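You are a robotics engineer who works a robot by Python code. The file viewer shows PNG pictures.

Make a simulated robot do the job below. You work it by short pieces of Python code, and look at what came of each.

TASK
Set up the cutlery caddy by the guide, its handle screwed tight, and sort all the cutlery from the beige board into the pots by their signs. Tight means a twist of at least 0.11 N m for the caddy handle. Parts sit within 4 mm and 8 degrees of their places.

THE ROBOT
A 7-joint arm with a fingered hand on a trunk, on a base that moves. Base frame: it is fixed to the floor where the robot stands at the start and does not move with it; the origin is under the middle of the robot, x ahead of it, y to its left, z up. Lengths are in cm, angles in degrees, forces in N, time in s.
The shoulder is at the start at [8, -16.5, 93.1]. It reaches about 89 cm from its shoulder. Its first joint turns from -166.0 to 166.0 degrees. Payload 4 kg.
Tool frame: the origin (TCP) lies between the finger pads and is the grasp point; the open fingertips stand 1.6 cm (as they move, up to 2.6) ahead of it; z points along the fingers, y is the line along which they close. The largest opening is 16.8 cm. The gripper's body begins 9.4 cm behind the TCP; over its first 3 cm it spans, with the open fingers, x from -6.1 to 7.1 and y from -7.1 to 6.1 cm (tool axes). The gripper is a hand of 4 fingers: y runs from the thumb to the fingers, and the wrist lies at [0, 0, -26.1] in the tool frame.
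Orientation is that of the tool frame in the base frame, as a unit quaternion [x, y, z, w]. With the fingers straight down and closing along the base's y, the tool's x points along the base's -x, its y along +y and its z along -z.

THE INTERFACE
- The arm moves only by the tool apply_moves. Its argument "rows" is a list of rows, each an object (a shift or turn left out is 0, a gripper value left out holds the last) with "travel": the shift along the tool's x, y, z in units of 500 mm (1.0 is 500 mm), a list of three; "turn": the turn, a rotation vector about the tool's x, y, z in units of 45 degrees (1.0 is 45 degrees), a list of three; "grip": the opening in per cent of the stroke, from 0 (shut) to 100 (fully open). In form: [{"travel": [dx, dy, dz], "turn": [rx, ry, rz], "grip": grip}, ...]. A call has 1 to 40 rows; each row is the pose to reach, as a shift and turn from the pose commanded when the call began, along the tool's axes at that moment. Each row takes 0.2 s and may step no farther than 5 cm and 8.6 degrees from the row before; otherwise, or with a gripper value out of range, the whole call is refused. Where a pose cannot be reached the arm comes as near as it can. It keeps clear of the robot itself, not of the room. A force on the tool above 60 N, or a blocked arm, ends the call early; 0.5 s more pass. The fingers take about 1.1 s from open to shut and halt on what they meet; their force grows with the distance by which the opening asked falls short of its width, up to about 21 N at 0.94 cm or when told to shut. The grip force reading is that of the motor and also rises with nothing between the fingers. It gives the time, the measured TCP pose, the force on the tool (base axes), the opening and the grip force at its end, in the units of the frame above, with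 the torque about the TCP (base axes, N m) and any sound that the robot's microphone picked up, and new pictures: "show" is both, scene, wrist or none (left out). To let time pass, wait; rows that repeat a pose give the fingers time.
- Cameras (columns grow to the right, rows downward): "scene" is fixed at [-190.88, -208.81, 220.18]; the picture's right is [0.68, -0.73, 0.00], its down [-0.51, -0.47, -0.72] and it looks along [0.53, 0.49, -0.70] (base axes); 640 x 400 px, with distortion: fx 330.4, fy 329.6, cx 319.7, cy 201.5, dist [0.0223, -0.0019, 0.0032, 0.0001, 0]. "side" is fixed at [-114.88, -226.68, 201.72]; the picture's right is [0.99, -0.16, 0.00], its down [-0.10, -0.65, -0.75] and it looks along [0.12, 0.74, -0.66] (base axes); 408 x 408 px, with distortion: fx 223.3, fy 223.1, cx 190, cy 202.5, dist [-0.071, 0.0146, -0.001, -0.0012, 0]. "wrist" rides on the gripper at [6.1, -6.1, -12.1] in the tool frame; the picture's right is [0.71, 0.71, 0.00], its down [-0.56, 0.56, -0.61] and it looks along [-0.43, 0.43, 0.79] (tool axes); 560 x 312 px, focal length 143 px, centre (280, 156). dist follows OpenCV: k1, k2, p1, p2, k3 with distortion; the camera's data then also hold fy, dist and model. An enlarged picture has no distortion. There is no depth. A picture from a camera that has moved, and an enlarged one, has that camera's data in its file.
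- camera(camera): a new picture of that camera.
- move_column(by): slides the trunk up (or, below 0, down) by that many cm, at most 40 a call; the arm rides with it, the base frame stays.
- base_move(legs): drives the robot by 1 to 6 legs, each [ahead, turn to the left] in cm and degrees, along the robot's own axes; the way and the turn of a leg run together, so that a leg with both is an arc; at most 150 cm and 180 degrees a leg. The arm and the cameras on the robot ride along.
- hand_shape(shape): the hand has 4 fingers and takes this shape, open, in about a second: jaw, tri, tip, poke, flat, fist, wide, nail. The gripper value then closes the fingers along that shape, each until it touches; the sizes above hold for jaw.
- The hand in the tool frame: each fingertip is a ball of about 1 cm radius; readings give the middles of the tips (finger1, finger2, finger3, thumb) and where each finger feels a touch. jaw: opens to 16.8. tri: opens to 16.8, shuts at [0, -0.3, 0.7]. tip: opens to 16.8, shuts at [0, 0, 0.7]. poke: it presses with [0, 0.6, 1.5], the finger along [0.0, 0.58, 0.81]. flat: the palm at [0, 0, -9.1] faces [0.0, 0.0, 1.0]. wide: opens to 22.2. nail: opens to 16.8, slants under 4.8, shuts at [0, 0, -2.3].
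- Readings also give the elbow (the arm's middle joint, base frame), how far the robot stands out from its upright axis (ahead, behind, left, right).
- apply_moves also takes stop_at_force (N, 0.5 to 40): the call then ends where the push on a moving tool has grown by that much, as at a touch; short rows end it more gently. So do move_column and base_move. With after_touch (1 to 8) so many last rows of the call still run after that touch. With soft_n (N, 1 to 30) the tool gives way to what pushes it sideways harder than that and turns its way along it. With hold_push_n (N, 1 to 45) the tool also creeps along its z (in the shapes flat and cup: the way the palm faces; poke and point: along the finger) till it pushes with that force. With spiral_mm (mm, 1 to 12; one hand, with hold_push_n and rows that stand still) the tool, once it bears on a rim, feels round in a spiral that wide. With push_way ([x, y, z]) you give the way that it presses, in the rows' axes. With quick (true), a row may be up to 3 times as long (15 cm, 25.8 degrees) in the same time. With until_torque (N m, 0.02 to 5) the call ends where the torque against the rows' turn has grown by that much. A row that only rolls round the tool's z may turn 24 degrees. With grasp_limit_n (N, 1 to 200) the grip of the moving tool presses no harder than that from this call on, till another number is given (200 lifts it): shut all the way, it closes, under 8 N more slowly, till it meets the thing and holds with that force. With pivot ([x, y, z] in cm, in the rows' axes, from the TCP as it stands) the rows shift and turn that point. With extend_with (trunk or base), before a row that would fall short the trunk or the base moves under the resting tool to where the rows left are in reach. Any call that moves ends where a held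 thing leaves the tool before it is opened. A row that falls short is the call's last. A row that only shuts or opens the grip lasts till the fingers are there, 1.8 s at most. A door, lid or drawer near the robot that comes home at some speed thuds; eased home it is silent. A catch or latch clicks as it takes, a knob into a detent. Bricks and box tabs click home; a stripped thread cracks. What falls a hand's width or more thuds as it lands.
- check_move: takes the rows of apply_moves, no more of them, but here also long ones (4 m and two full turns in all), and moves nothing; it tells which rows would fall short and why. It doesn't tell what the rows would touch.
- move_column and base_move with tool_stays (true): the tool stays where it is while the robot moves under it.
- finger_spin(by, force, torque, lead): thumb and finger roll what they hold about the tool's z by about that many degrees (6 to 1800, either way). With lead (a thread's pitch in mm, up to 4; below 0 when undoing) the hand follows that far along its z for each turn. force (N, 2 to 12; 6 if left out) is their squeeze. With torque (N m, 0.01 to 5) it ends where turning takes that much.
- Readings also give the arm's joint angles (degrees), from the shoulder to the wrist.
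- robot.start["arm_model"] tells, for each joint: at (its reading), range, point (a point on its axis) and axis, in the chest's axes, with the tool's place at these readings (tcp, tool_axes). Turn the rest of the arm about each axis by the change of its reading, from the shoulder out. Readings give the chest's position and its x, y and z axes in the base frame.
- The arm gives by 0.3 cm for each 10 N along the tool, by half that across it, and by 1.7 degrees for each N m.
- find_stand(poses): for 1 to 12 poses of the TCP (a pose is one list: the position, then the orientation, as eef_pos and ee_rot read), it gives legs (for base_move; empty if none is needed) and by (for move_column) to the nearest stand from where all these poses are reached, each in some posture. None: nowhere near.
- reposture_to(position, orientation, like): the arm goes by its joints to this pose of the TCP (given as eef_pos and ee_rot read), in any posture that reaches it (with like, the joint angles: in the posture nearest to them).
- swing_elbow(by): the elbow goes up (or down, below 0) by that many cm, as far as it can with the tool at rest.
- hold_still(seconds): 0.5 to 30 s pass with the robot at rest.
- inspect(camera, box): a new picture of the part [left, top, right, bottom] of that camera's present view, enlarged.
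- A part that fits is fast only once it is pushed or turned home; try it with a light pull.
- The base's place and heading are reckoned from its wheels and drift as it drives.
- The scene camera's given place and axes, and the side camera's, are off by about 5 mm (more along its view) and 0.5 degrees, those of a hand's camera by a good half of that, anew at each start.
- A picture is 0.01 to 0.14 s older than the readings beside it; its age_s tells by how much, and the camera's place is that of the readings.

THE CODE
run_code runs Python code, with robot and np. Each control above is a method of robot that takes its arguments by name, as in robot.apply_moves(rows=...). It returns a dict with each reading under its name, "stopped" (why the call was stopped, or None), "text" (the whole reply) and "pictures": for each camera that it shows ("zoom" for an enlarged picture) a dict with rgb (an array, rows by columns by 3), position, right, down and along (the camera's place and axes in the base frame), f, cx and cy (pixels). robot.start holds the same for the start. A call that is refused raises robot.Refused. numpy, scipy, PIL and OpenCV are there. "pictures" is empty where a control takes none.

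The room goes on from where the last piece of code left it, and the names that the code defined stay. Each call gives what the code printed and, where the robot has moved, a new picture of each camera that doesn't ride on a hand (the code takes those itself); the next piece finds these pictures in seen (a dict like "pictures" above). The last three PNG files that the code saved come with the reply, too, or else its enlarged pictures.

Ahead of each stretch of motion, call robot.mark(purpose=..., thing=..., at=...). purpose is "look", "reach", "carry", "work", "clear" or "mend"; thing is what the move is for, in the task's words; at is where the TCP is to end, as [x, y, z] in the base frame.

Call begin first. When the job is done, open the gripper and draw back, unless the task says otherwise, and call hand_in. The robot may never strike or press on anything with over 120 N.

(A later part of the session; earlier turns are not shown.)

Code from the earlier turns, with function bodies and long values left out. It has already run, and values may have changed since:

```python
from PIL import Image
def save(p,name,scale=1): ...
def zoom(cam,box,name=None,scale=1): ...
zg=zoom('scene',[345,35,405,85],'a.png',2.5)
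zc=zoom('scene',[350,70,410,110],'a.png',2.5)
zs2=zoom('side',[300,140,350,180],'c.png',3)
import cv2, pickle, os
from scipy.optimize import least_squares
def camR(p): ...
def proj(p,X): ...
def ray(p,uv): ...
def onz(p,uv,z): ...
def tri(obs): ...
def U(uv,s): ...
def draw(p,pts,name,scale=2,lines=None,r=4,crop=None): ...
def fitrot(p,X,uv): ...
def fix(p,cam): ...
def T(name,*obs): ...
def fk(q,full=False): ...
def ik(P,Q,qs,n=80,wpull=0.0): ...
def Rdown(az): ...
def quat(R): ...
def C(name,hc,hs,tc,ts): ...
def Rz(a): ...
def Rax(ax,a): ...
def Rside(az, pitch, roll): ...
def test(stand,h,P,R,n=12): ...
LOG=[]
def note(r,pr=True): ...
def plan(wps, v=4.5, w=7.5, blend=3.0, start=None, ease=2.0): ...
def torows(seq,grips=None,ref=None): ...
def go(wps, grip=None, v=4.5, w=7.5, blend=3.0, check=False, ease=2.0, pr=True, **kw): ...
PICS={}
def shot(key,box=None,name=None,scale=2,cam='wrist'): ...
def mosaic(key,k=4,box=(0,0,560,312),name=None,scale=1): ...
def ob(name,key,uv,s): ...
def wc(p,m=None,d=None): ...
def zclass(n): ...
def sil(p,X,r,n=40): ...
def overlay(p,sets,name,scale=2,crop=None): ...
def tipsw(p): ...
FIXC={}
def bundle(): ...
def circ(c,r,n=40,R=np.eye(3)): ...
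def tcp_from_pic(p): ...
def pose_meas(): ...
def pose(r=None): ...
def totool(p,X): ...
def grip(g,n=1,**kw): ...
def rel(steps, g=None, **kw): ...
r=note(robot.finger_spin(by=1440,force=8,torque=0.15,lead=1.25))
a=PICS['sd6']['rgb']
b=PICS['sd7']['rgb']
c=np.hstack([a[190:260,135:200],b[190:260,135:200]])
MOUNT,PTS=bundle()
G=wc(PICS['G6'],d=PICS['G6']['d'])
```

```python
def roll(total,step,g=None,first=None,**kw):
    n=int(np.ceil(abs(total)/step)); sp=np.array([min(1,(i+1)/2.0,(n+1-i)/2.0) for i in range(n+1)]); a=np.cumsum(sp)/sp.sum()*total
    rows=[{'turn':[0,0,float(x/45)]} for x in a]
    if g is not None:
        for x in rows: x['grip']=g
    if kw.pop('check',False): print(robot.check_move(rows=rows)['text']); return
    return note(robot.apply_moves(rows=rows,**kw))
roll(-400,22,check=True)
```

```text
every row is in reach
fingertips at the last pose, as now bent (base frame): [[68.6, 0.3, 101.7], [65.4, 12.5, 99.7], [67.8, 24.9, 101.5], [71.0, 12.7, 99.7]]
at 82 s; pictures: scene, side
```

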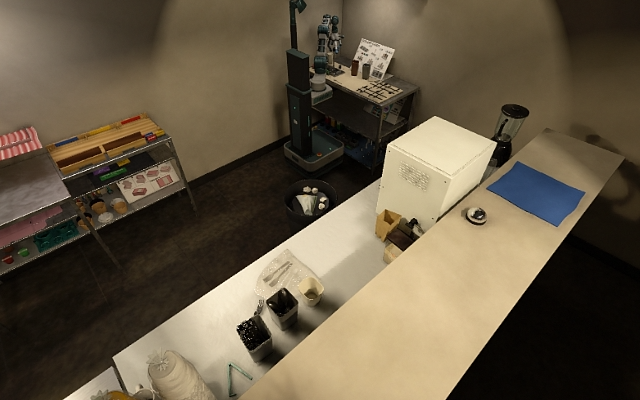

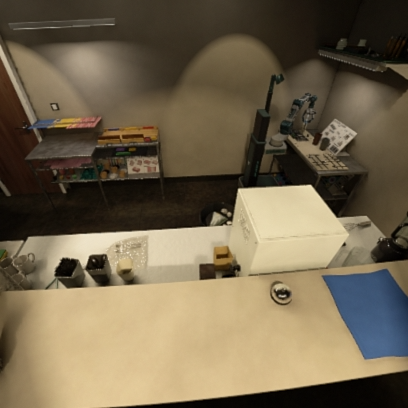

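```python
robot.mark(purpose='work',thing='caddy handle',at=[68.15,12.5,100.5])
r=roll(-390,22,g=34)
print(pose()[0])
m=shot('H',[240,70,320,190],'a.png',2)
Hc=wc(m); X=None
```

```text
t 86.3 P [ 68.25  12.47 100.37] z [-0.01 -0.01 -1.  ] y [-0.99  0.14  0.01] F [0.0, -0.2, -0.1] T [0.0, 0.0, -0.01] w 5.69 gf 0.0 stop None
   q [-33.8, 5.2, 10.6, 86.0, 2.6, 84.2, -150.1] {"joints allow a turn about the tool's z of": [360.0, -30.0]}
[ 68.24  12.44 100.37]
at 86 s; pictures: scene, side, a.png
```

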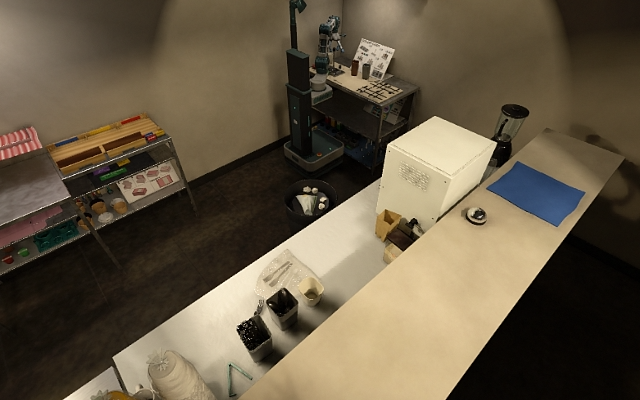

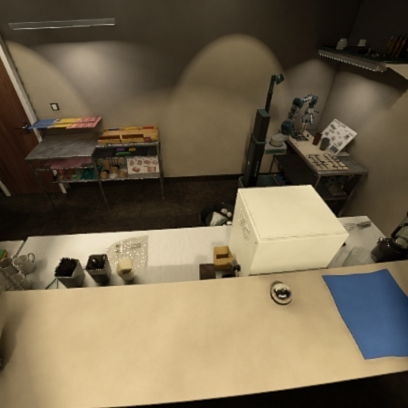

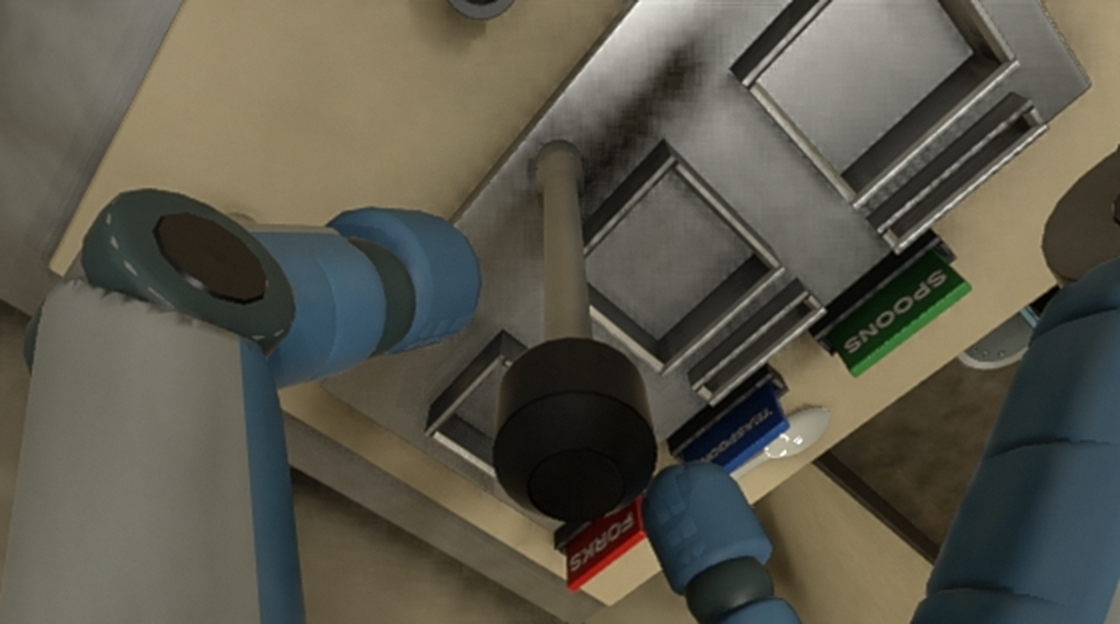

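```python
P,R=pose(); az=np.degrees(np.arctan2(R[1,1],R[0,1]))-90
rows=torows([(np.array([68.17,12.47,100.5]),Rdown(az))]*6,[0]*6)
r=note(robot.apply_moves(rows=rows,grasp_limit_n=9)); print(r['fingertips'])
r=roll(330,12,until_torque=0.08)
print(r['fingertips'])
```

```text
t 87.9 P [ 68.24  12.77 100.48] z [-0.  0. -1.] y [-0.99  0.14  0.  ] F [-0.8, 0.0, 0.4] T [-0.02, 0.02, 0.0] w 2.88 gf 8.7 stop None
   q [-34.0, 6.1, 9.6, 87.0, -0.4, 83.3, -147.7] {'mean force': [-0.24, -0.26, 0.11], 'touch': [None, [0.15, 1.64, 0.66], None, [0.12, -1.63, 0.6]], "joints allow a turn about the tool's z of": [360.0, -30.0]}
[[12.24, 0.02, -1.09], [-0.02, 2.28, 0.67], [-12.26, -0.01, -1.05], [-0.04, -2.35, 0.61]]
t 94.4 P [ 68.22  12.72 100.43] z [ 0.  0. -1.] y [-0.93 -0.37 -0.  ] F [-2.3, 1.8, -0.5] T [0.0, 0.03, 0.0] w 2.89 gf 8.6 stop None
   q [-77.3, 61.5, 27.9, 61.0, 13.6, 91.1, 156.2] {'touch': [None, [0.16, 1.58, 0.68], None, [-0.04, -1.57, 0.61]], "joints allow a turn about the tool's z of": [60.0, -360.0]}
[[9.69, -0.05, 0.5], [-0.02, 2.28, 0.67], [-9.67, 0.05, 0.53], [-0.04, -2.35, 0.61]]
at 94 s; pictures: scene, side
```

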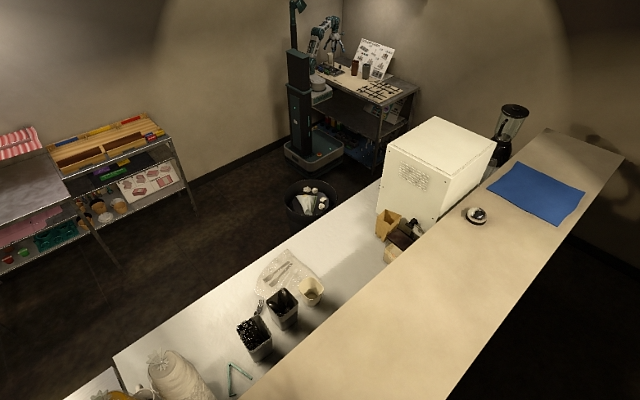

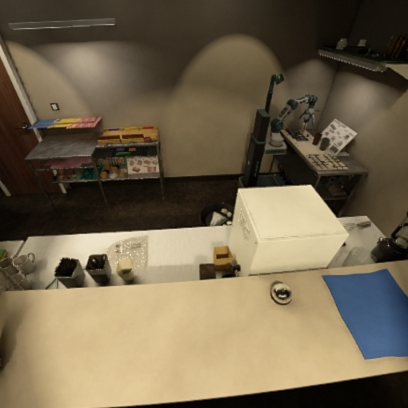

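```python
z=shot('sd8',[298,124,312,140],cam='side')
def cmpf(keys,name):
    c=np.hstack([PICS[k]['rgb'][190:260,135:200] for k in keys]); Image.fromarray(c.astype(np.uint8)).resize((65*len(keys)*7,70*7),Image.BICUBIC).save(name)
    ref=PICS[keys[0]]['rgb'][205:233,152:182].astype(np.float32)
    for k in keys:
        im=cv2.resize(PICS[k]['rgb'][195:243,142:192].astype(np.float32),None,fx=8,fy=8,interpolation=cv2.INTER_CUBIC); t=cv2.resize(ref,None,fx=8,fy=8,interpolation=cv2.INTER_CUBIC)
        mm=cv2.matchTemplate(im,t,cv2.TM_CCOEFF_NORMED); print(k,np.array(cv2.minMaxLoc(mm)[3])/8-10)
cmpf(['sd6','sd7','sd8'],'a.png')
Dz=wc(fix(PICS['sd8'],'side'),FIXC['side']); print('px per cm of height',proj(Dz,[68.1,12.5,83])-proj(Dz,[68.1,12.5,84]))
print(pose()[0])
```

```text
sd6 [0. 0.]
sd7 [-0.25  1.  ]
sd8 [ 0.   -0.12]
px per cm of height [[-3.6  10.46]]
[ 68.23  12.58 100.45]
at 94 s; pictures: a.png
```

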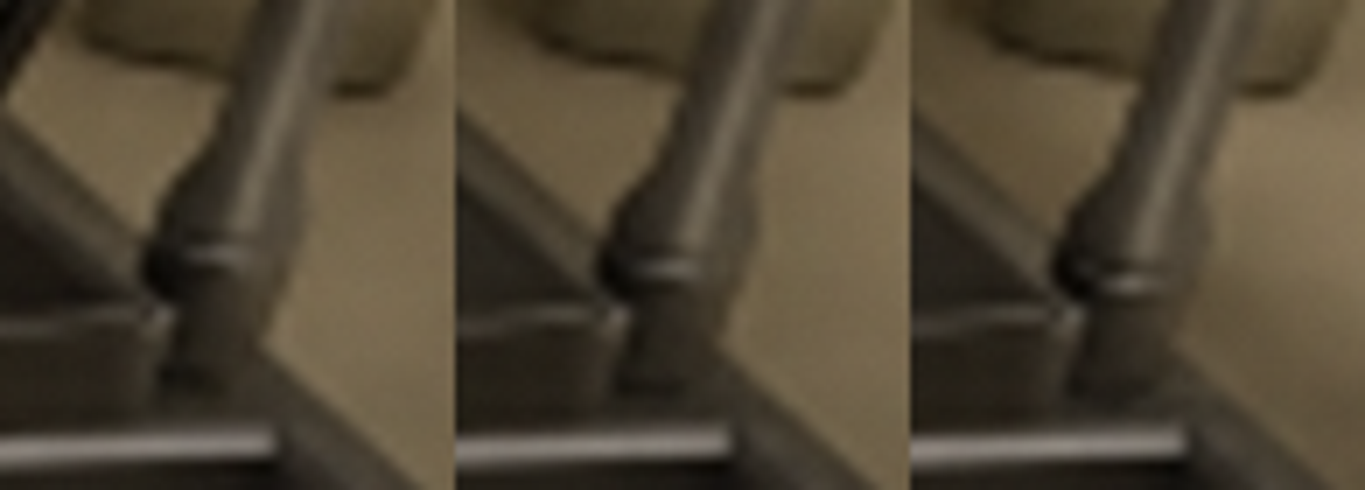

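```python
r=grip(33)
r=roll(-280,22,g=33)
P,R=pose(); az=np.degrees(np.arctan2(R[1,1],R[0,1]))-90; print(P,az)
rows=torows([(np.array([68.14,12.5,100.3]),Rdown(az))]*6,[0]*6)
r=note(robot.apply_moves(rows=rows,grasp_limit_n=9)); print(r['fingertips'])
r=roll(280,8,until_torque=0.08)
print(r['text'])
```

```text
t 95.7 P [ 68.2   12.53 100.49] z [ 0.  0. -1.] y [-0.93 -0.37 -0.  ] F [0.1, 0.3, -0.1] T [0.01, -0.04, 0.0] w 5.49 gf 0.1 stop None
   q [-77.1, 61.4, 27.8, 61.1, 13.5, 91.0, 156.2] {'mean force': [-0.65, 0.18, -0.28], "joints allow a turn about the tool's z of": [60.0, -360.0]}
t 99.0 P [ 67.95  12.59 100.53] z [ 0. -0. -1.] y [-0.53  0.85 -0.  ] F [0.7, 0.2, -0.4] T [0.08, 0.02, -0.03] w 5.49 gf 0.0 stop None
   q [-85.4, 72.9, 33.7, 52.0, 0.4, 94.0, -114.0] {"joints allow a turn about the tool's z of": [340.0, -140.0]}
[ 68.03  12.54 100.48] 31.925386809351963
t 101.5 P [ 68.26  12.58 100.32] z [ 0.01  0.   -1.  ] y [-0.52  0.85 -0.  ] F [-0.9, 0.6, 0.1] T [0.02, -0.02, 0.0] w 2.79 gf 8.9 stop None
   q [-85.4, 72.9, 33.9, 52.1, 0.5, 93.7, -113.9] {'mean force': [-0.31, 0.42, 0.2], 'touch': [None, [0.07, 1.57, 0.64], None, [-0.11, -1.64, 0.69]], "joints allow a turn about the tool's z of": [340.0, -140.0]}
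[[10.43, 0.02, 0.26], [-0.02, 2.25, 0.72], [-10.51, 0.02, 0.23], [0.05, -2.27, 0.68]]
t 106.2 P [ 68.28  12.57 100.37] z [-0.01  0.   -1.  ] y [ 0.89 -0.45 -0.01] F [-1.1, 0.3, -0.2] T [-0.04, 0.02, 0.02] w 2.8 gf 9.3 stop stopped in row 20: the torque grew by the amount asked; the commanded pose is now the measured one
   q [-83.6, 70.8, 33.3, 52.8, 2.3, 94.2, 33.3] {'touch': [None, [-0.07, 1.54, 0.62], None, [-0.06, -1.56, 0.64]], "joints allow a turn about the tool's z of": [190.0, -290.0], 'stopped in row 20': 'the torque grew by the amount asked; the commanded pose is now the measured one'}
time_s: 106.2
eef_pos: [68.28, 12.57, 100.37]
ee_rot: [0.852, 0.523, -0.002, -0.002]
force: [-1.1, 0.3, -0.2]
ft_torque: [-0.04, 0.02, 0.02]
width: 2.8
grip_force: 9.3
shape: tip
fingertips: [[9.67, 0.01, 0.52], [-0.08, 2.18, 0.55], [-9.82, -0.01, 0.43], [0.05, -2.27, 0.68]]
touch: [-, [-0.07, 1.54, 0.62], -, [-0.06, -1.56, 0.64]]
joint angles: [-83.6, 70.8, 33.3, 52.8, 2.3, 94.2, 33.3]
elbow: [40.14, 8.63, 120.83]
joints allow a turn about the tool's z of: [190.0, -290.0]
trunk travel left (down, up): [-49.4, 9.6]
robot x, y, heading: [14.05, -9.91, -4.4]
stands out: [59.4, 25.5, 37.1, 26.7]
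chest position: [14.06, -9.92, 100.82]
chest axes: [[0.9972, -0.0744, 0.0], [0.0744, 0.9972, -0.0002], [0.0, 0.0002, 1.0]]
stopped in row 20: the torque grew by the amount asked; the commanded pose is now the measured one
at 106 s; pictures: scene, side
```

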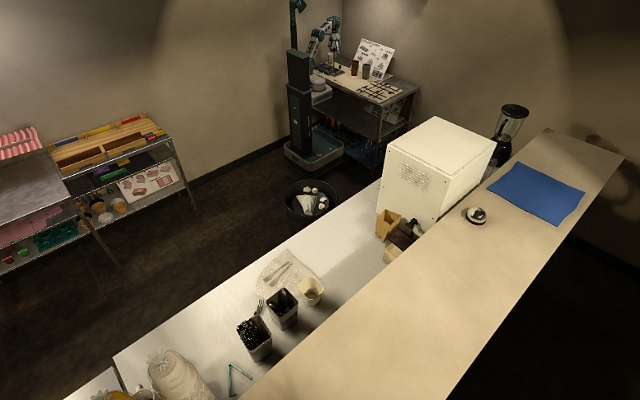

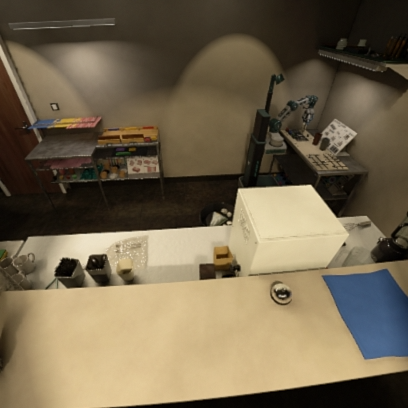

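```python
rows=[{'turn':[0,0,a/45],'grip':0} for a in np.arange(1,40)*1.5]
r=note(robot.apply_moves(rows=rows,until_torque=0.15,grasp_limit_n=16)); print(r['text'])
P,R=pose(); print(np.degrees(np.arctan2(R[1,1],R[0,1]))-90)
z=shot('sd9',[298,124,312,140],cam='side'); cmpf(['sd6','sd7','sd8','sd9'],'a.png')
```

```text
t 107.6 P [ 68.28  12.56 100.34] z [-0.01  0.   -1.  ] y [ 0.85 -0.52 -0.01] F [-1.7, 0.1, -0.3] T [0.0, -0.05, 0.11] w 2.8 gf 15.8 stop stopped in row 4: the torque grew by the amount asked; the commanded pose is now the measured one
   q [-83.2, 70.4, 32.9, 53.5, 1.3, 93.9, 38.6] {'touch': [None, [0.02, 1.48, 0.55], None, [0.0, -1.6, 0.54]], "joints allow a turn about the tool's z of": [190.0, -290.0], 'stopped in row 4': 'the torque grew by the amount asked; the commanded pose is now the measured one'}
time_s: 107.6
eef_pos: [68.28, 12.56, 100.34]
ee_rot: [0.872, 0.49, -0.002, -0.002]
force: [-1.7, 0.1, -0.3]
ft_torque: [0.0, -0.05, 0.11]
width: 2.8
grip_force: 15.8
shape: tip
fingertips: [[9.67, 0.01, 0.52], [-0.08, 2.18, 0.55], [-9.69, 0.04, 0.5], [0.05, -2.27, 0.68]]
touch: [-, [0.02, 1.48, 0.55], -, [0.0, -1.6, 0.54]]
joint angles: [-83.2, 70.4, 32.9, 53.5, 1.3, 93.9, 38.6]
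elbow: [40.24, 8.58, 120.9]
joints allow a turn about the tool's z of: [190.0, -290.0]
trunk travel left (down, up): [-49.4, 9.6]
robot x, y, heading: [14.04, -9.91, -4.4]
stands out: [59.3, 25.5, 37.5, 26.7]
chest position: [14.06, -9.92, 100.82]
chest axes: [[0.9972, -0.0745, 0.0001], [0.0745, 0.9972, -0.0002], [-0.0001, 0.0002, 1.0]]
stopped in row 4: the torque grew by the amount asked; the commanded pose is now the measured one
-121.32208723227536
sd6 [0. 0.]
sd7 [-0.25  1.  ]
sd8 [ 0.   -0.12]
sd9 [-0.12  0.25]
at 108 s; pictures: scene, side, a.png
```

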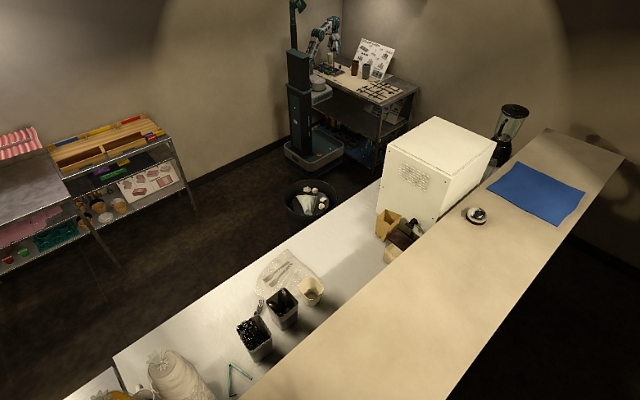

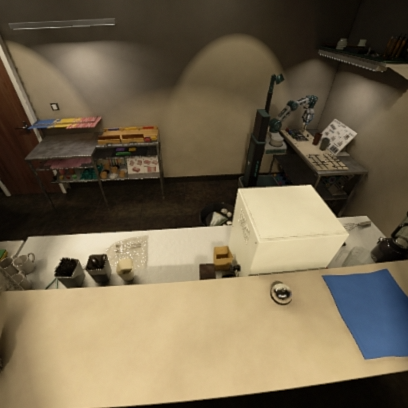

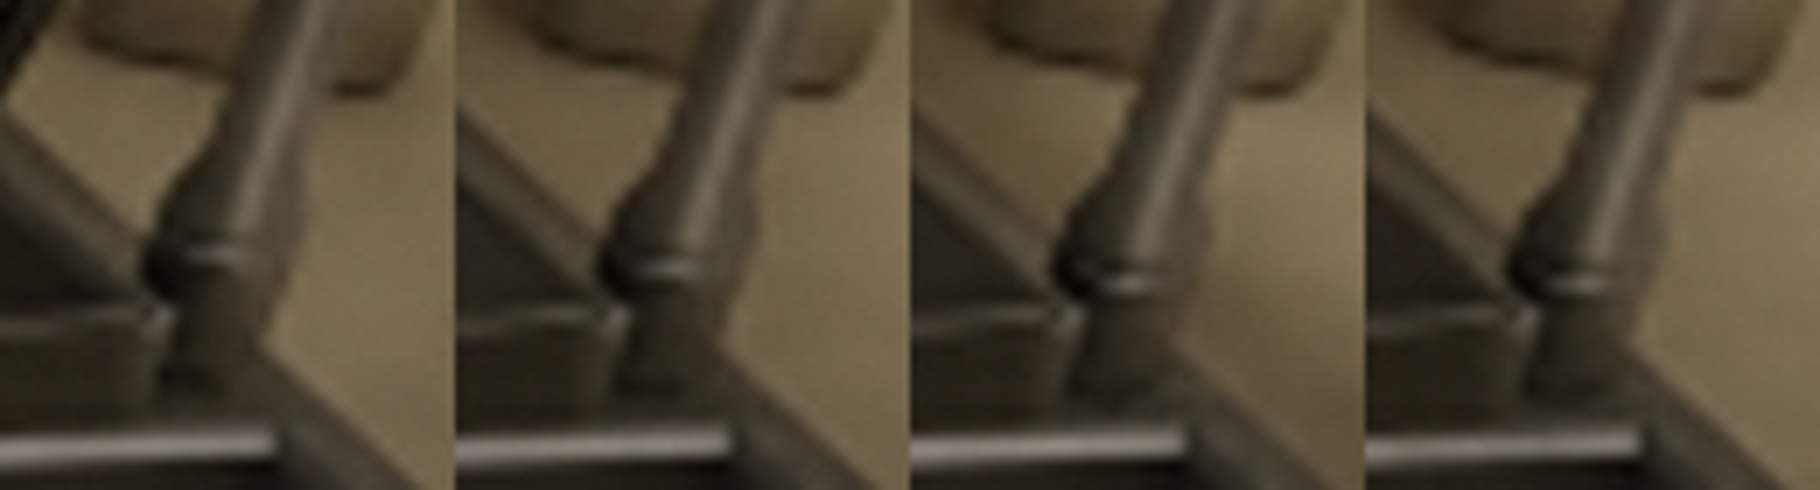

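```python
rows=[{'turn':[0,0,a/45],'grip':0} for a in (0.5,1.0,1.5,2.0,2.5,2.5)]
r=note(robot.apply_moves(rows=rows,until_torque=0.07)); print(r['text'])
P,R=pose(); print(np.degrees(np.arctan2(R[1,1],R[0,1]))-90)
m=mosaic('I',4,(140,0,440,235),name='a.png',scale=1.3)
```

```text
t 109.6 P [ 68.28  12.55 100.34] z [-0.01 -0.   -1.  ] y [ 0.83 -0.55 -0.  ] F [-2.5, 0.1, 0.0] T [-0.02, 0.02, 0.26] w 2.8 gf 15.6 stop None
   q [-83.1, 70.5, 32.7, 53.8, 0.3, 93.7, 41.6] {'touch': [None, [-0.15, 1.47, 0.61], None, [0.08, -1.59, 0.54]], "joints allow a turn about the tool's z of": [190.0, -290.0]}
time_s: 109.6
eef_pos: [68.28, 12.55, 100.34]
ee_rot: [0.881, 0.474, -0.003, -0.001]
force: [-2.5, 0.1, 0.0]
ft_torque: [-0.02, 0.02, 0.26]
width: 2.8
grip_force: 15.6
shape: tip
fingertips: [[9.67, 0.01, 0.52], [-0.08, 2.18, 0.55], [-9.69, 0.04, 0.5], [0.05, -2.27, 0.68]]
touch: [-, [-0.15, 1.47, 0.61], -, [0.08, -1.59, 0.54]]
joint angles: [-83.1, 70.5, 32.7, 53.8, 0.3, 93.7, 41.6]
elbow: [40.43, 8.4, 121.29]
joints allow a turn about the tool's z of: [190.0, -290.0]
trunk travel left (down, up): [-49.4, 9.6]
robot x, y, heading: [14.05, -9.91, -4.4]
stands out: [59.2, 25.5, 37.6, 26.7]
chest position: [14.05, -9.91, 100.82]
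chest axes: [[0.9972, -0.0746, 0.0002], [0.0746, 0.9972, -0.0002], [-0.0002, 0.0003, 1.0]]
-123.41843037850819
at 110 s; pictures: scene, side, a.png
```

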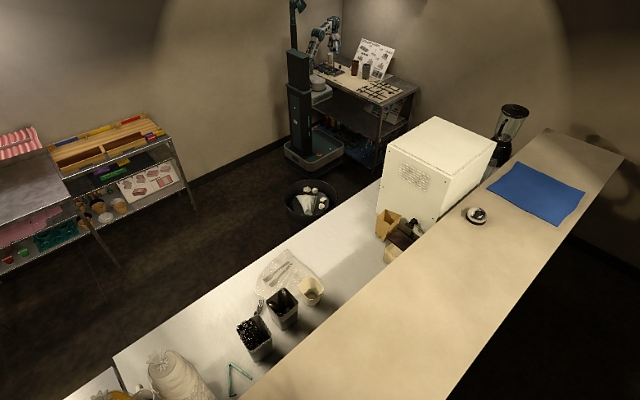

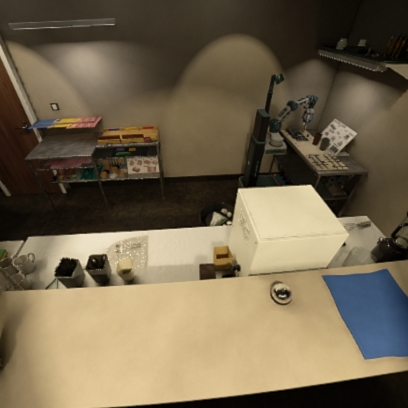

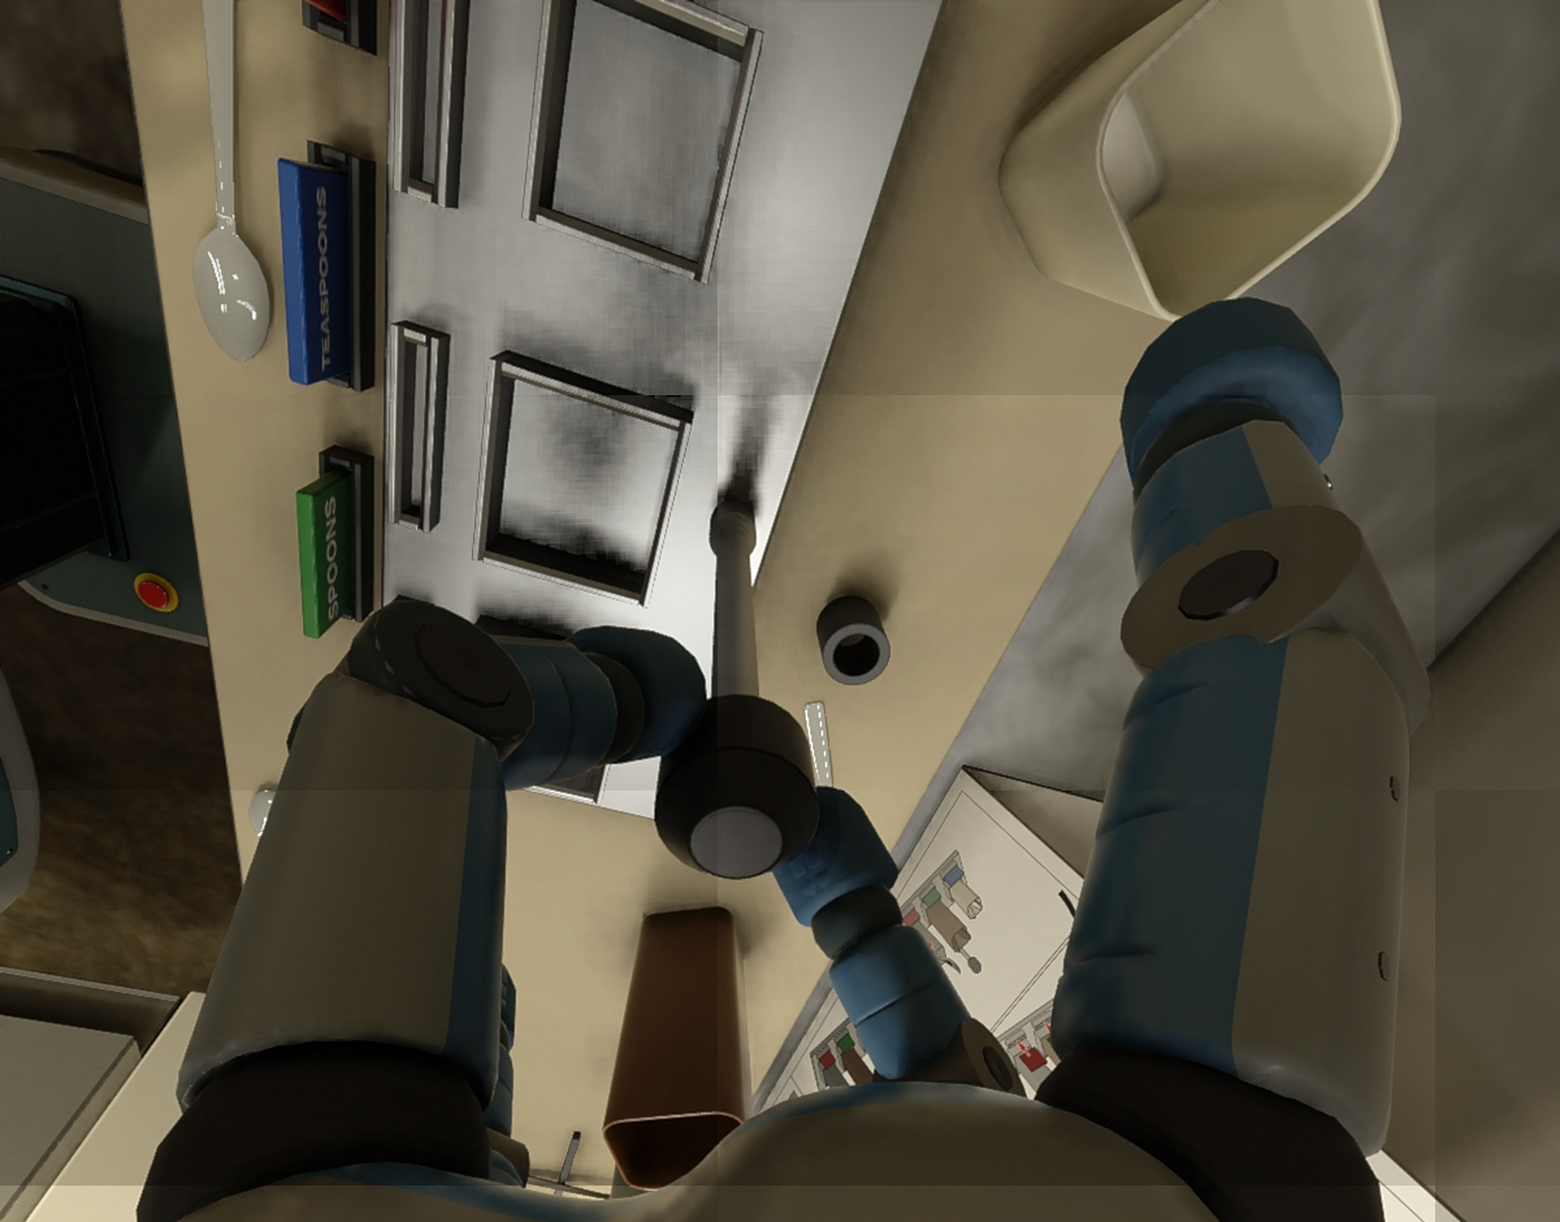

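```python
for k,uv in dict(s1_fl=(763,32),s1_fr=(706,283),s1_nr=(522,218),s2_nl=(495,360),s2_fl=(691,422),s2_fr=(645,605),s2_nr=(473,558),l2_nl=(392,324),l2_fl=(441,335),l2_fr=(427,532),l2_nr=(393,524),l1_nr=(393,191),l1_fr=(447,208),holder=(856,654),tsp3end=(815,702),s3_fr=(598,803),guideBL=(965,767)).items():
    ob(k,'I',uv,1.3); print(k,onz(wc(PICS['I']),U(uv,1.3),PTS[k][2])-PTS[k])
MOUNT,PTS=bundle()
for k,v in PTS.items(): print(k,v)
```

```text
s1_fl [ 0.14 -0.07  0.  ]
s1_fr [ 0.09 -0.04  0.  ]
s1_nr [ 0.09 -0.04  0.  ]
s2_nl [ 0.23 -0.04  0.  ]
s2_fl [0.1  0.02 0.  ]
s2_fr [-0.02  0.06  0.  ]
s2_nr [0.12 0.03 0.  ]
l2_nl [ 0.03 -0.07  0.  ]
l2_fl [0.24 0.08 0.  ]
l2_fr [ 0.04 -0.02  0.  ]
l2_nr [ 0.26 -0.06  0.  ]
l1_nr [ 0.08 -0.07  0.  ]
l1_fr [ 0.18 -0.02  0.  ]
holder [0.11 0.01 0.  ]
tsp3end [0.18 0.02 0.  ]
s3_fr [0.04 0.08 0.  ]
guideBL [0.2  0.07 0.  ]
mount [-0.24 -0.27  0.08 -0.42 -0.23  0.21] sd [0.07 0.08 0.1  0.1  0.12 0.14] rms 0.8810803242432649
{'A6': array([ 0.02,  0.  ,  0.01,  0.01, -0.04, -0.06]), 'B6': array([-0.01, -0.14, -0.02, -0.16,  0.03, -0.01]), 'C': array([ 0.06,  0.01,  0.01,  0.03, -0.05,  0.01]), 'D': array([-0.03,  0.03,  0.01,  0.06,  0.02, -0.01]), 'G6': array([-0.  , -0.01,  0.  , -0.03, -0.02,  0.05]), 'I': array([-0.02,  0.  , -0.02, -0.  ,  0.04,  0.01])}
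{'scene': array([-0.  , -0.75, -0.63,  0.18, -0.13,  0.26]), 'side': array([ 0.72, -0.05,  0.17, -0.01,  0.06,  0.02])}
base_nr [53.79 -1.83 81.99]
base_fr [68.45 -2.99 82.  ]
base_fl [70.96 27.68 81.99]
s3_nr [57.99 -0.09 84.42]
s3_fr [64.58 -0.65 84.42]
s3_fl [65.14  6.09 84.43]
s3_nl [58.51  6.6  84.43]
s2_nr [58.79  9.86 84.42]
s2_fr [65.45  9.34 84.42]
s2_fl [65.96 16.03 84.42]
s2_nl [59.37 16.53 84.42]
s1_nr [60.2  20.33 84.43]
s1_fr [65.74 19.91 84.43]
s1_fl [66.16 25.47 84.43]
l3_nr [54.63  0.26 83.41]
l3_fr [56.12  0.19 83.41]
l3_fl [56.58  6.66 83.41]
l3_nl [55.16  6.77 83.41]
l2_nr [55.45 10.21 83.41]
l2_fr [56.89 10.14 83.41]
l2_fl [57.38 16.63 83.4 ]
l2_nl [56.02 16.73 83.41]
stud [68.15 12.47 83.34]
holder [74.15  8.83 83.78]
tsp3end [73.72  4.86 81.  ]
guideBL [82.66  2.26 80.04]
s1_nl [60.76 25.88 84.42]
l1_nr [56.22 20.17 83.41]
l1_fr [57.71 20.06 83.41]
l1_fl [58.2  26.52 83.41]
l1_nl [56.82 26.67 83.41]
knob [ 74.15   8.84 100.44]
knobmid [74.27  8.78 98.54]
at 110 s; pictures: none, as the robot has not moved
```

```python
def cam(k):
    p=PICS[k]
    if p['cam']=='wrist':
        d=p.get('d'); 
        if d is None and k+'6' in PICS: d=PICS[k+'6'].get('d')
        return wc(p,d=d)
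    return wc(p if k in('zb','zs','Z3','D3') else fix(p,p['cam']),FIXC[p['cam']])
for k,p,c in(('zc',zc,'scene'),('zs2',zs2,'side'),('zg',zg,'scene')): PICS[k]=dict(p,cam=c)
def sdsq(xy,c,yaw,w,r,h=None):
    h=h or w; q=np.abs((xy-c)@Rz(yaw)[:2,:2])-(np.array([w,h])/2-r); return np.linalg.norm(np.maximum(q,0),axis=1)+np.minimum(q.max(1),0)-r
def rsq(c,yaw,w,r,z,h=None):
    h=h or w;pts=[]
    for i,(sx,sy) in enumerate(((1,1),(-1,1),(-1,-1),(1,-1))):
        for a in np.radians(np.linspace(90*i,90*i+90,7)): pts.append([sx*(w/2-r)+r*np.cos(a),sy*(h/2-r)+r*np.sin(a)])
    pts.append(pts[0]); return np.c_[np.array(pts)@Rz(yaw)[:2,:2].T+np.array(c[:2]),np.full(len(pts),z)]
def fitrim(clicks,x0,fixed={}):
    cs={k:cam(k) for k,_,_ in clicks}
    def res(x):
        r=[]
        for k,s,uvs in clicks:
            X=np.array([onz(cs[k],U(uv,s),x[5]) for uv in uvs]); r.append(sdsq(X[:,:2],x[:2],x[2],x[3],x[4])/(0.04 if PICS[k]['cam']=='wrist' else 0.15))
        r.append([(x[i]-v)/0.005 for i,v in fixed.items()]); return np.concatenate(r)
    s=least_squares(res,x0,loss='soft_l1'); print('c',s.x[:2],'yaw',s.x[2].round(1),'w,r,z',s.x[3:],'rms',np.sqrt(np.mean(s.fun**2)).round(2)); return s.x
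cream=fitrim([('B6',1.5,[(937,1497),(950,1467),(1000,1440),(1060,1413),(1105,1404),(1130,1425),(1150,1460),(1115,1542),(1060,1568),(1005,1582),(980,1568),(955,1535)]),
('C',1.3,[(1101,615),(1115,582),(1160,535),(1200,498),(1225,491),(1250,506),(1135,648),(1175,675),(1205,668)]),
('I',1.3,[(1097,150),(1115,97),(1160,47),(1200,5),(1385,30),(1401,115),(1385,170),(1340,218),(1270,275),(1170,320),(1150,297),(1120,230)])],[77.3,25.5,30,4.8,0.9,90.5])
brown=fitrim([('A',1.4,[(400,644),(470,656),(525,667),(548,690),(553,740),(548,790),(530,809),(480,804)]),('B',1.4,[(1,530),(15,505),(100,493),(185,486),(40,595),(90,672)]),
('C',1.3,[(5,450),(60,505),(115,568),(125,595),(112,622),(60,652),(15,669)]),('I',1.3,[(604,1132),(620,1119),(680,1113),(725,1110),(742,1121),(615,1160),(635,1185)])],[70.8,-12.8,25,6,1,94.4])
grey=fitrim([('A',1.4,[(0,455),(60,478),(115,498),(130,513),(0,632),(70,663)]),('zb',2.5,[(1407,442),(1430,418),(1470,399),(1530,408),(1585,425),(1591,437),(1560,458),(1520,474),(1460,462),(1415,451)]),
('zs2',3,[(551,110),(590,98),(645,93),(690,112),(738,143),(700,155),(645,163),(595,142)])],[71.5,-26,20,6,1,94.4],{3:brown[3],4:brown[4],5:brown[5]})
c=cam('C'); overlay(c,[(c,[rsq(x,x[2],x[3],x[4],z) for x in(cream,brown) for z in(x[5],80.85)],(255,0,255))],'a.png',1.3)
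c=cam('A'); overlay(c,[(c,[rsq(x,x[2],x[3],x[4],z) for x in(grey,brown) for z in(x[5],80.85)],(255,0,255))],'b.png',1.4)
```

```text
c [76.86 25.  ] yaw 7.4 w,r,z [ 9.02  8.77 90.53] rms 1.61
c [ 71.05 -12.54] yaw 21.3 w,r,z [ 6.6   1.51 94.28] rms 1.33
c [ 72.05 -25.59] yaw 7.0 w,r,z [ 6.6   1.51 94.28] rms 1.84
at 110 s; pictures: a.png, b.png
```

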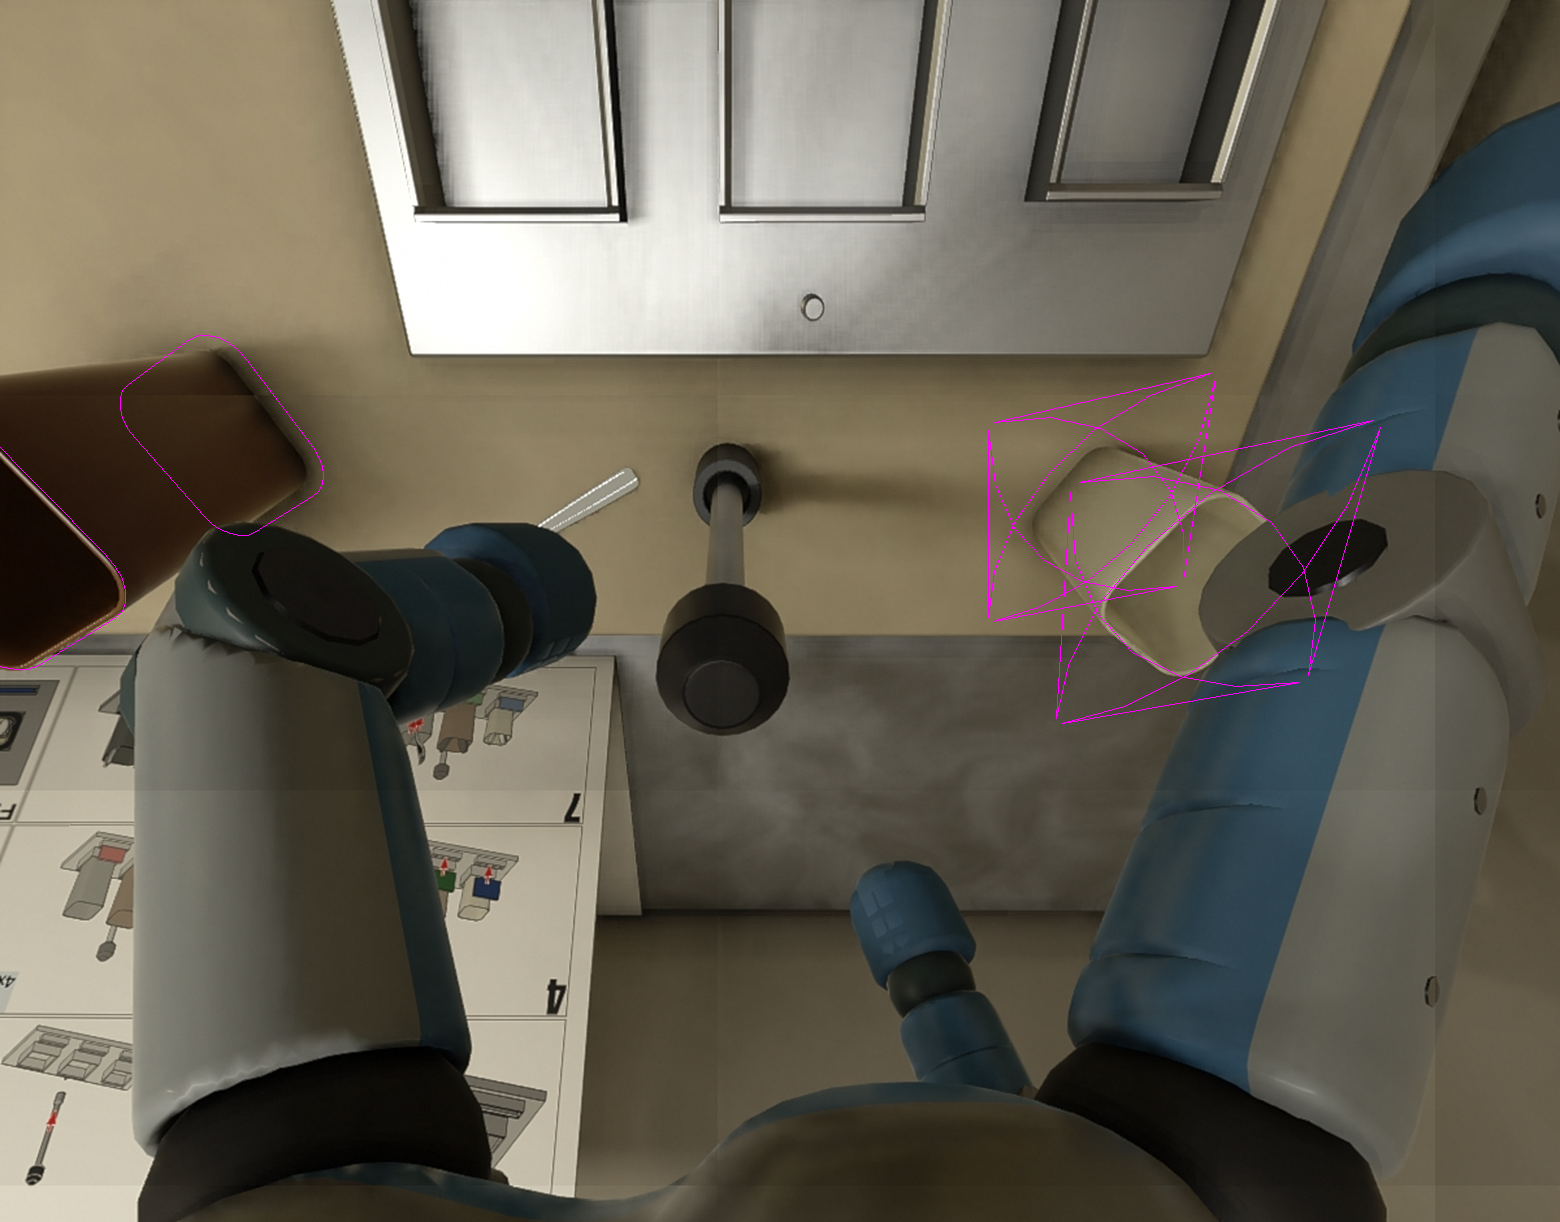

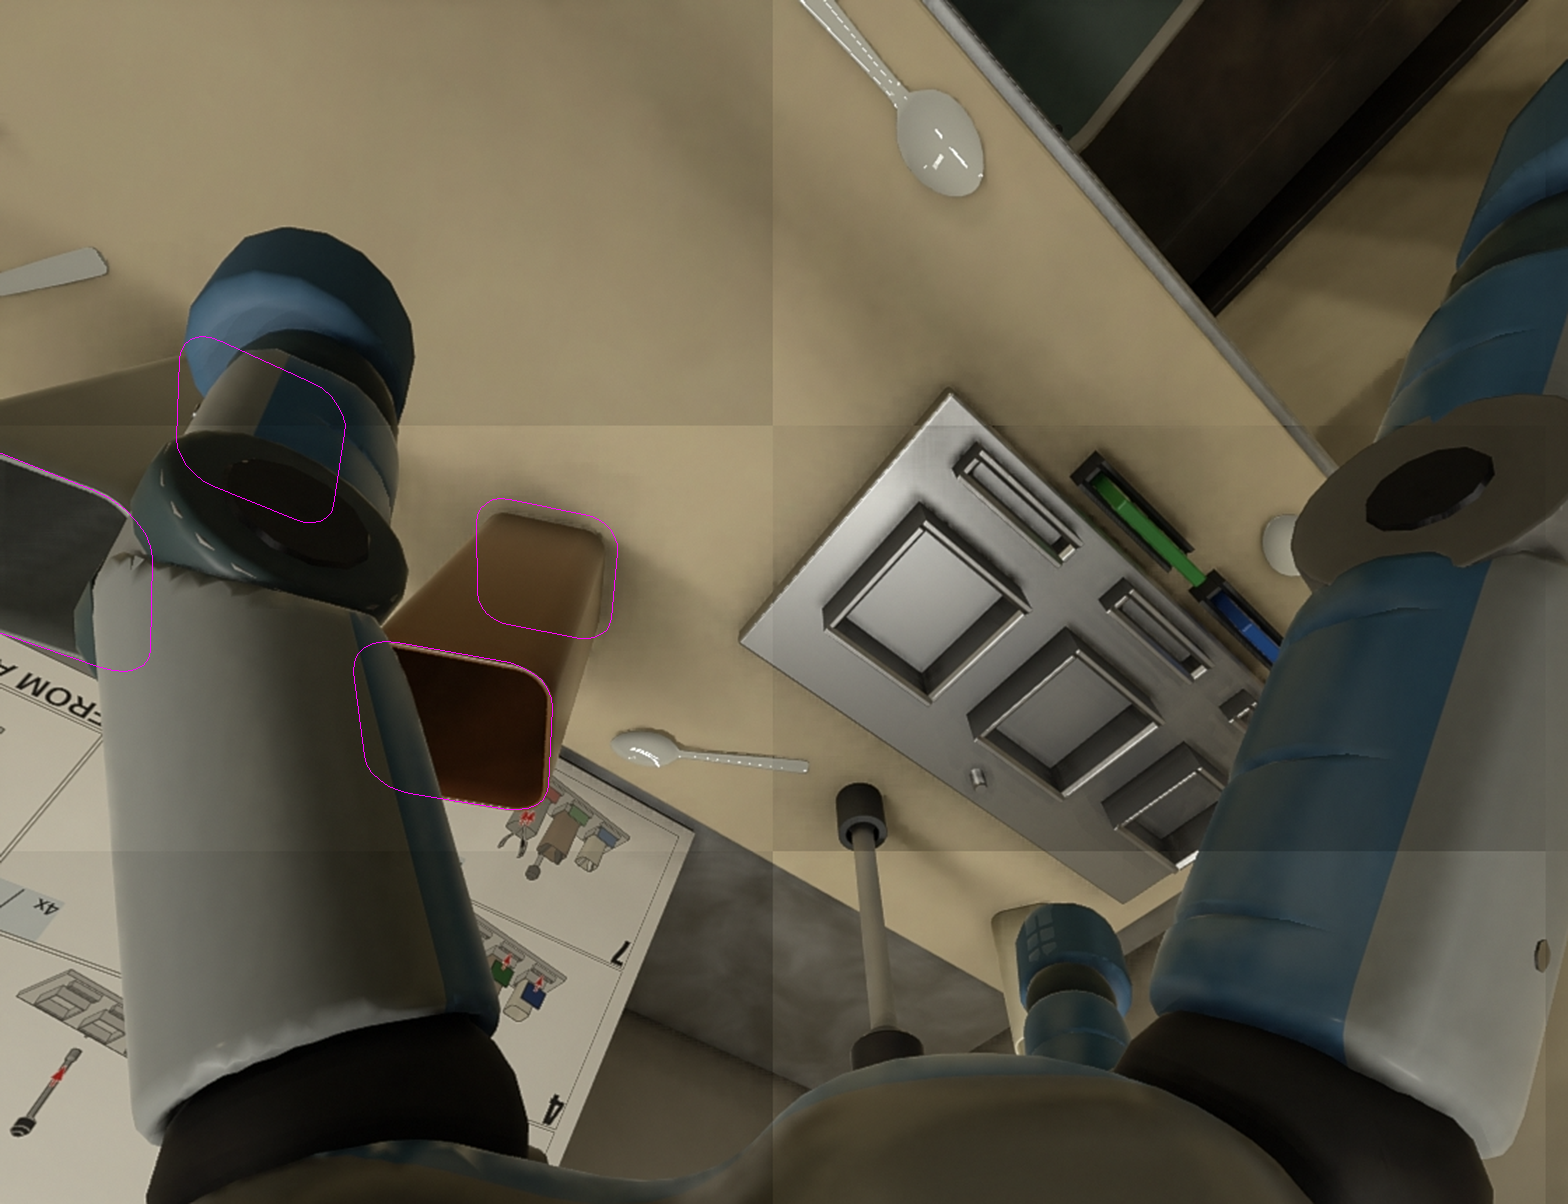

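```python
cream=fitrim([('B6',1.5,[(937,1497),(950,1467),(1000,1440),(1060,1413),(1105,1404),(1130,1425),(1150,1460),(1115,1542),(1060,1568),(1005,1582),(980,1568),(955,1535)]),
('C',1.3,[(1101,615),(1115,582),(1160,535),(1200,498),(1225,491),(1250,506),(1135,648),(1175,675),(1205,668)]),
('I',1.3,[(1097,150),(1115,97),(1160,47),(1200,5),(1385,30),(1401,115),(1385,170),(1340,218),(1270,275),(1170,320),(1150,297),(1120,230)])],[76.9,25,-38,5.3,1.2,90.5])
c=cam('I'); overlay(c,[(c,[rsq(cream,cream[2],cream[3],cream[4],cream[5]),rsq(cream,cream[2],4.4,0.8,80.85)],(255,0,255))],'a.png',2,(1400,0,2400,600))
CY=-4.68
def cen(n): return np.mean([PTS[n+s] for s in('_nr','_fr','_fl','_nl')],axis=0)
SOCK={i:cen('s%d'%i) for i in(1,2,3)}; SLOT={i:cen('l%d'%i) for i in(1,2,3)}; print(SOCK,SLOT)
c=cam('B6'); overlay(c,[(c,[rsq(SOCK[i],CY,w_,0.01,z) for i,W in((1,5.56),(2,6.68),(3,6.68)) for w_,z in((W,84.42),(W-0.9,82.0))]+[rsq(SLOT[i],CY,a,0.01,z,b) for i in(1,2,3) for a,b,z in((1.45,6.5,83.41),(0.7,5.7,82.0))],(255,0,255))],'b.png',1.5,(100,0,1620,1200))
```

```text
c [76.82 24.97] yaw -36.1 w,r,z [ 5.4   1.33 90.61] rms 1.28
{1: array([63.22, 22.9 , 84.42]), 2: array([62.39, 12.94, 84.42]), 3: array([61.56,  2.99, 84.42])} {1: array([57.24, 23.36, 83.41]), 2: array([56.43, 13.43, 83.41]), 3: array([55.62,  3.47, 83.41])}
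at 110 s; pictures: a.png, b.png
```

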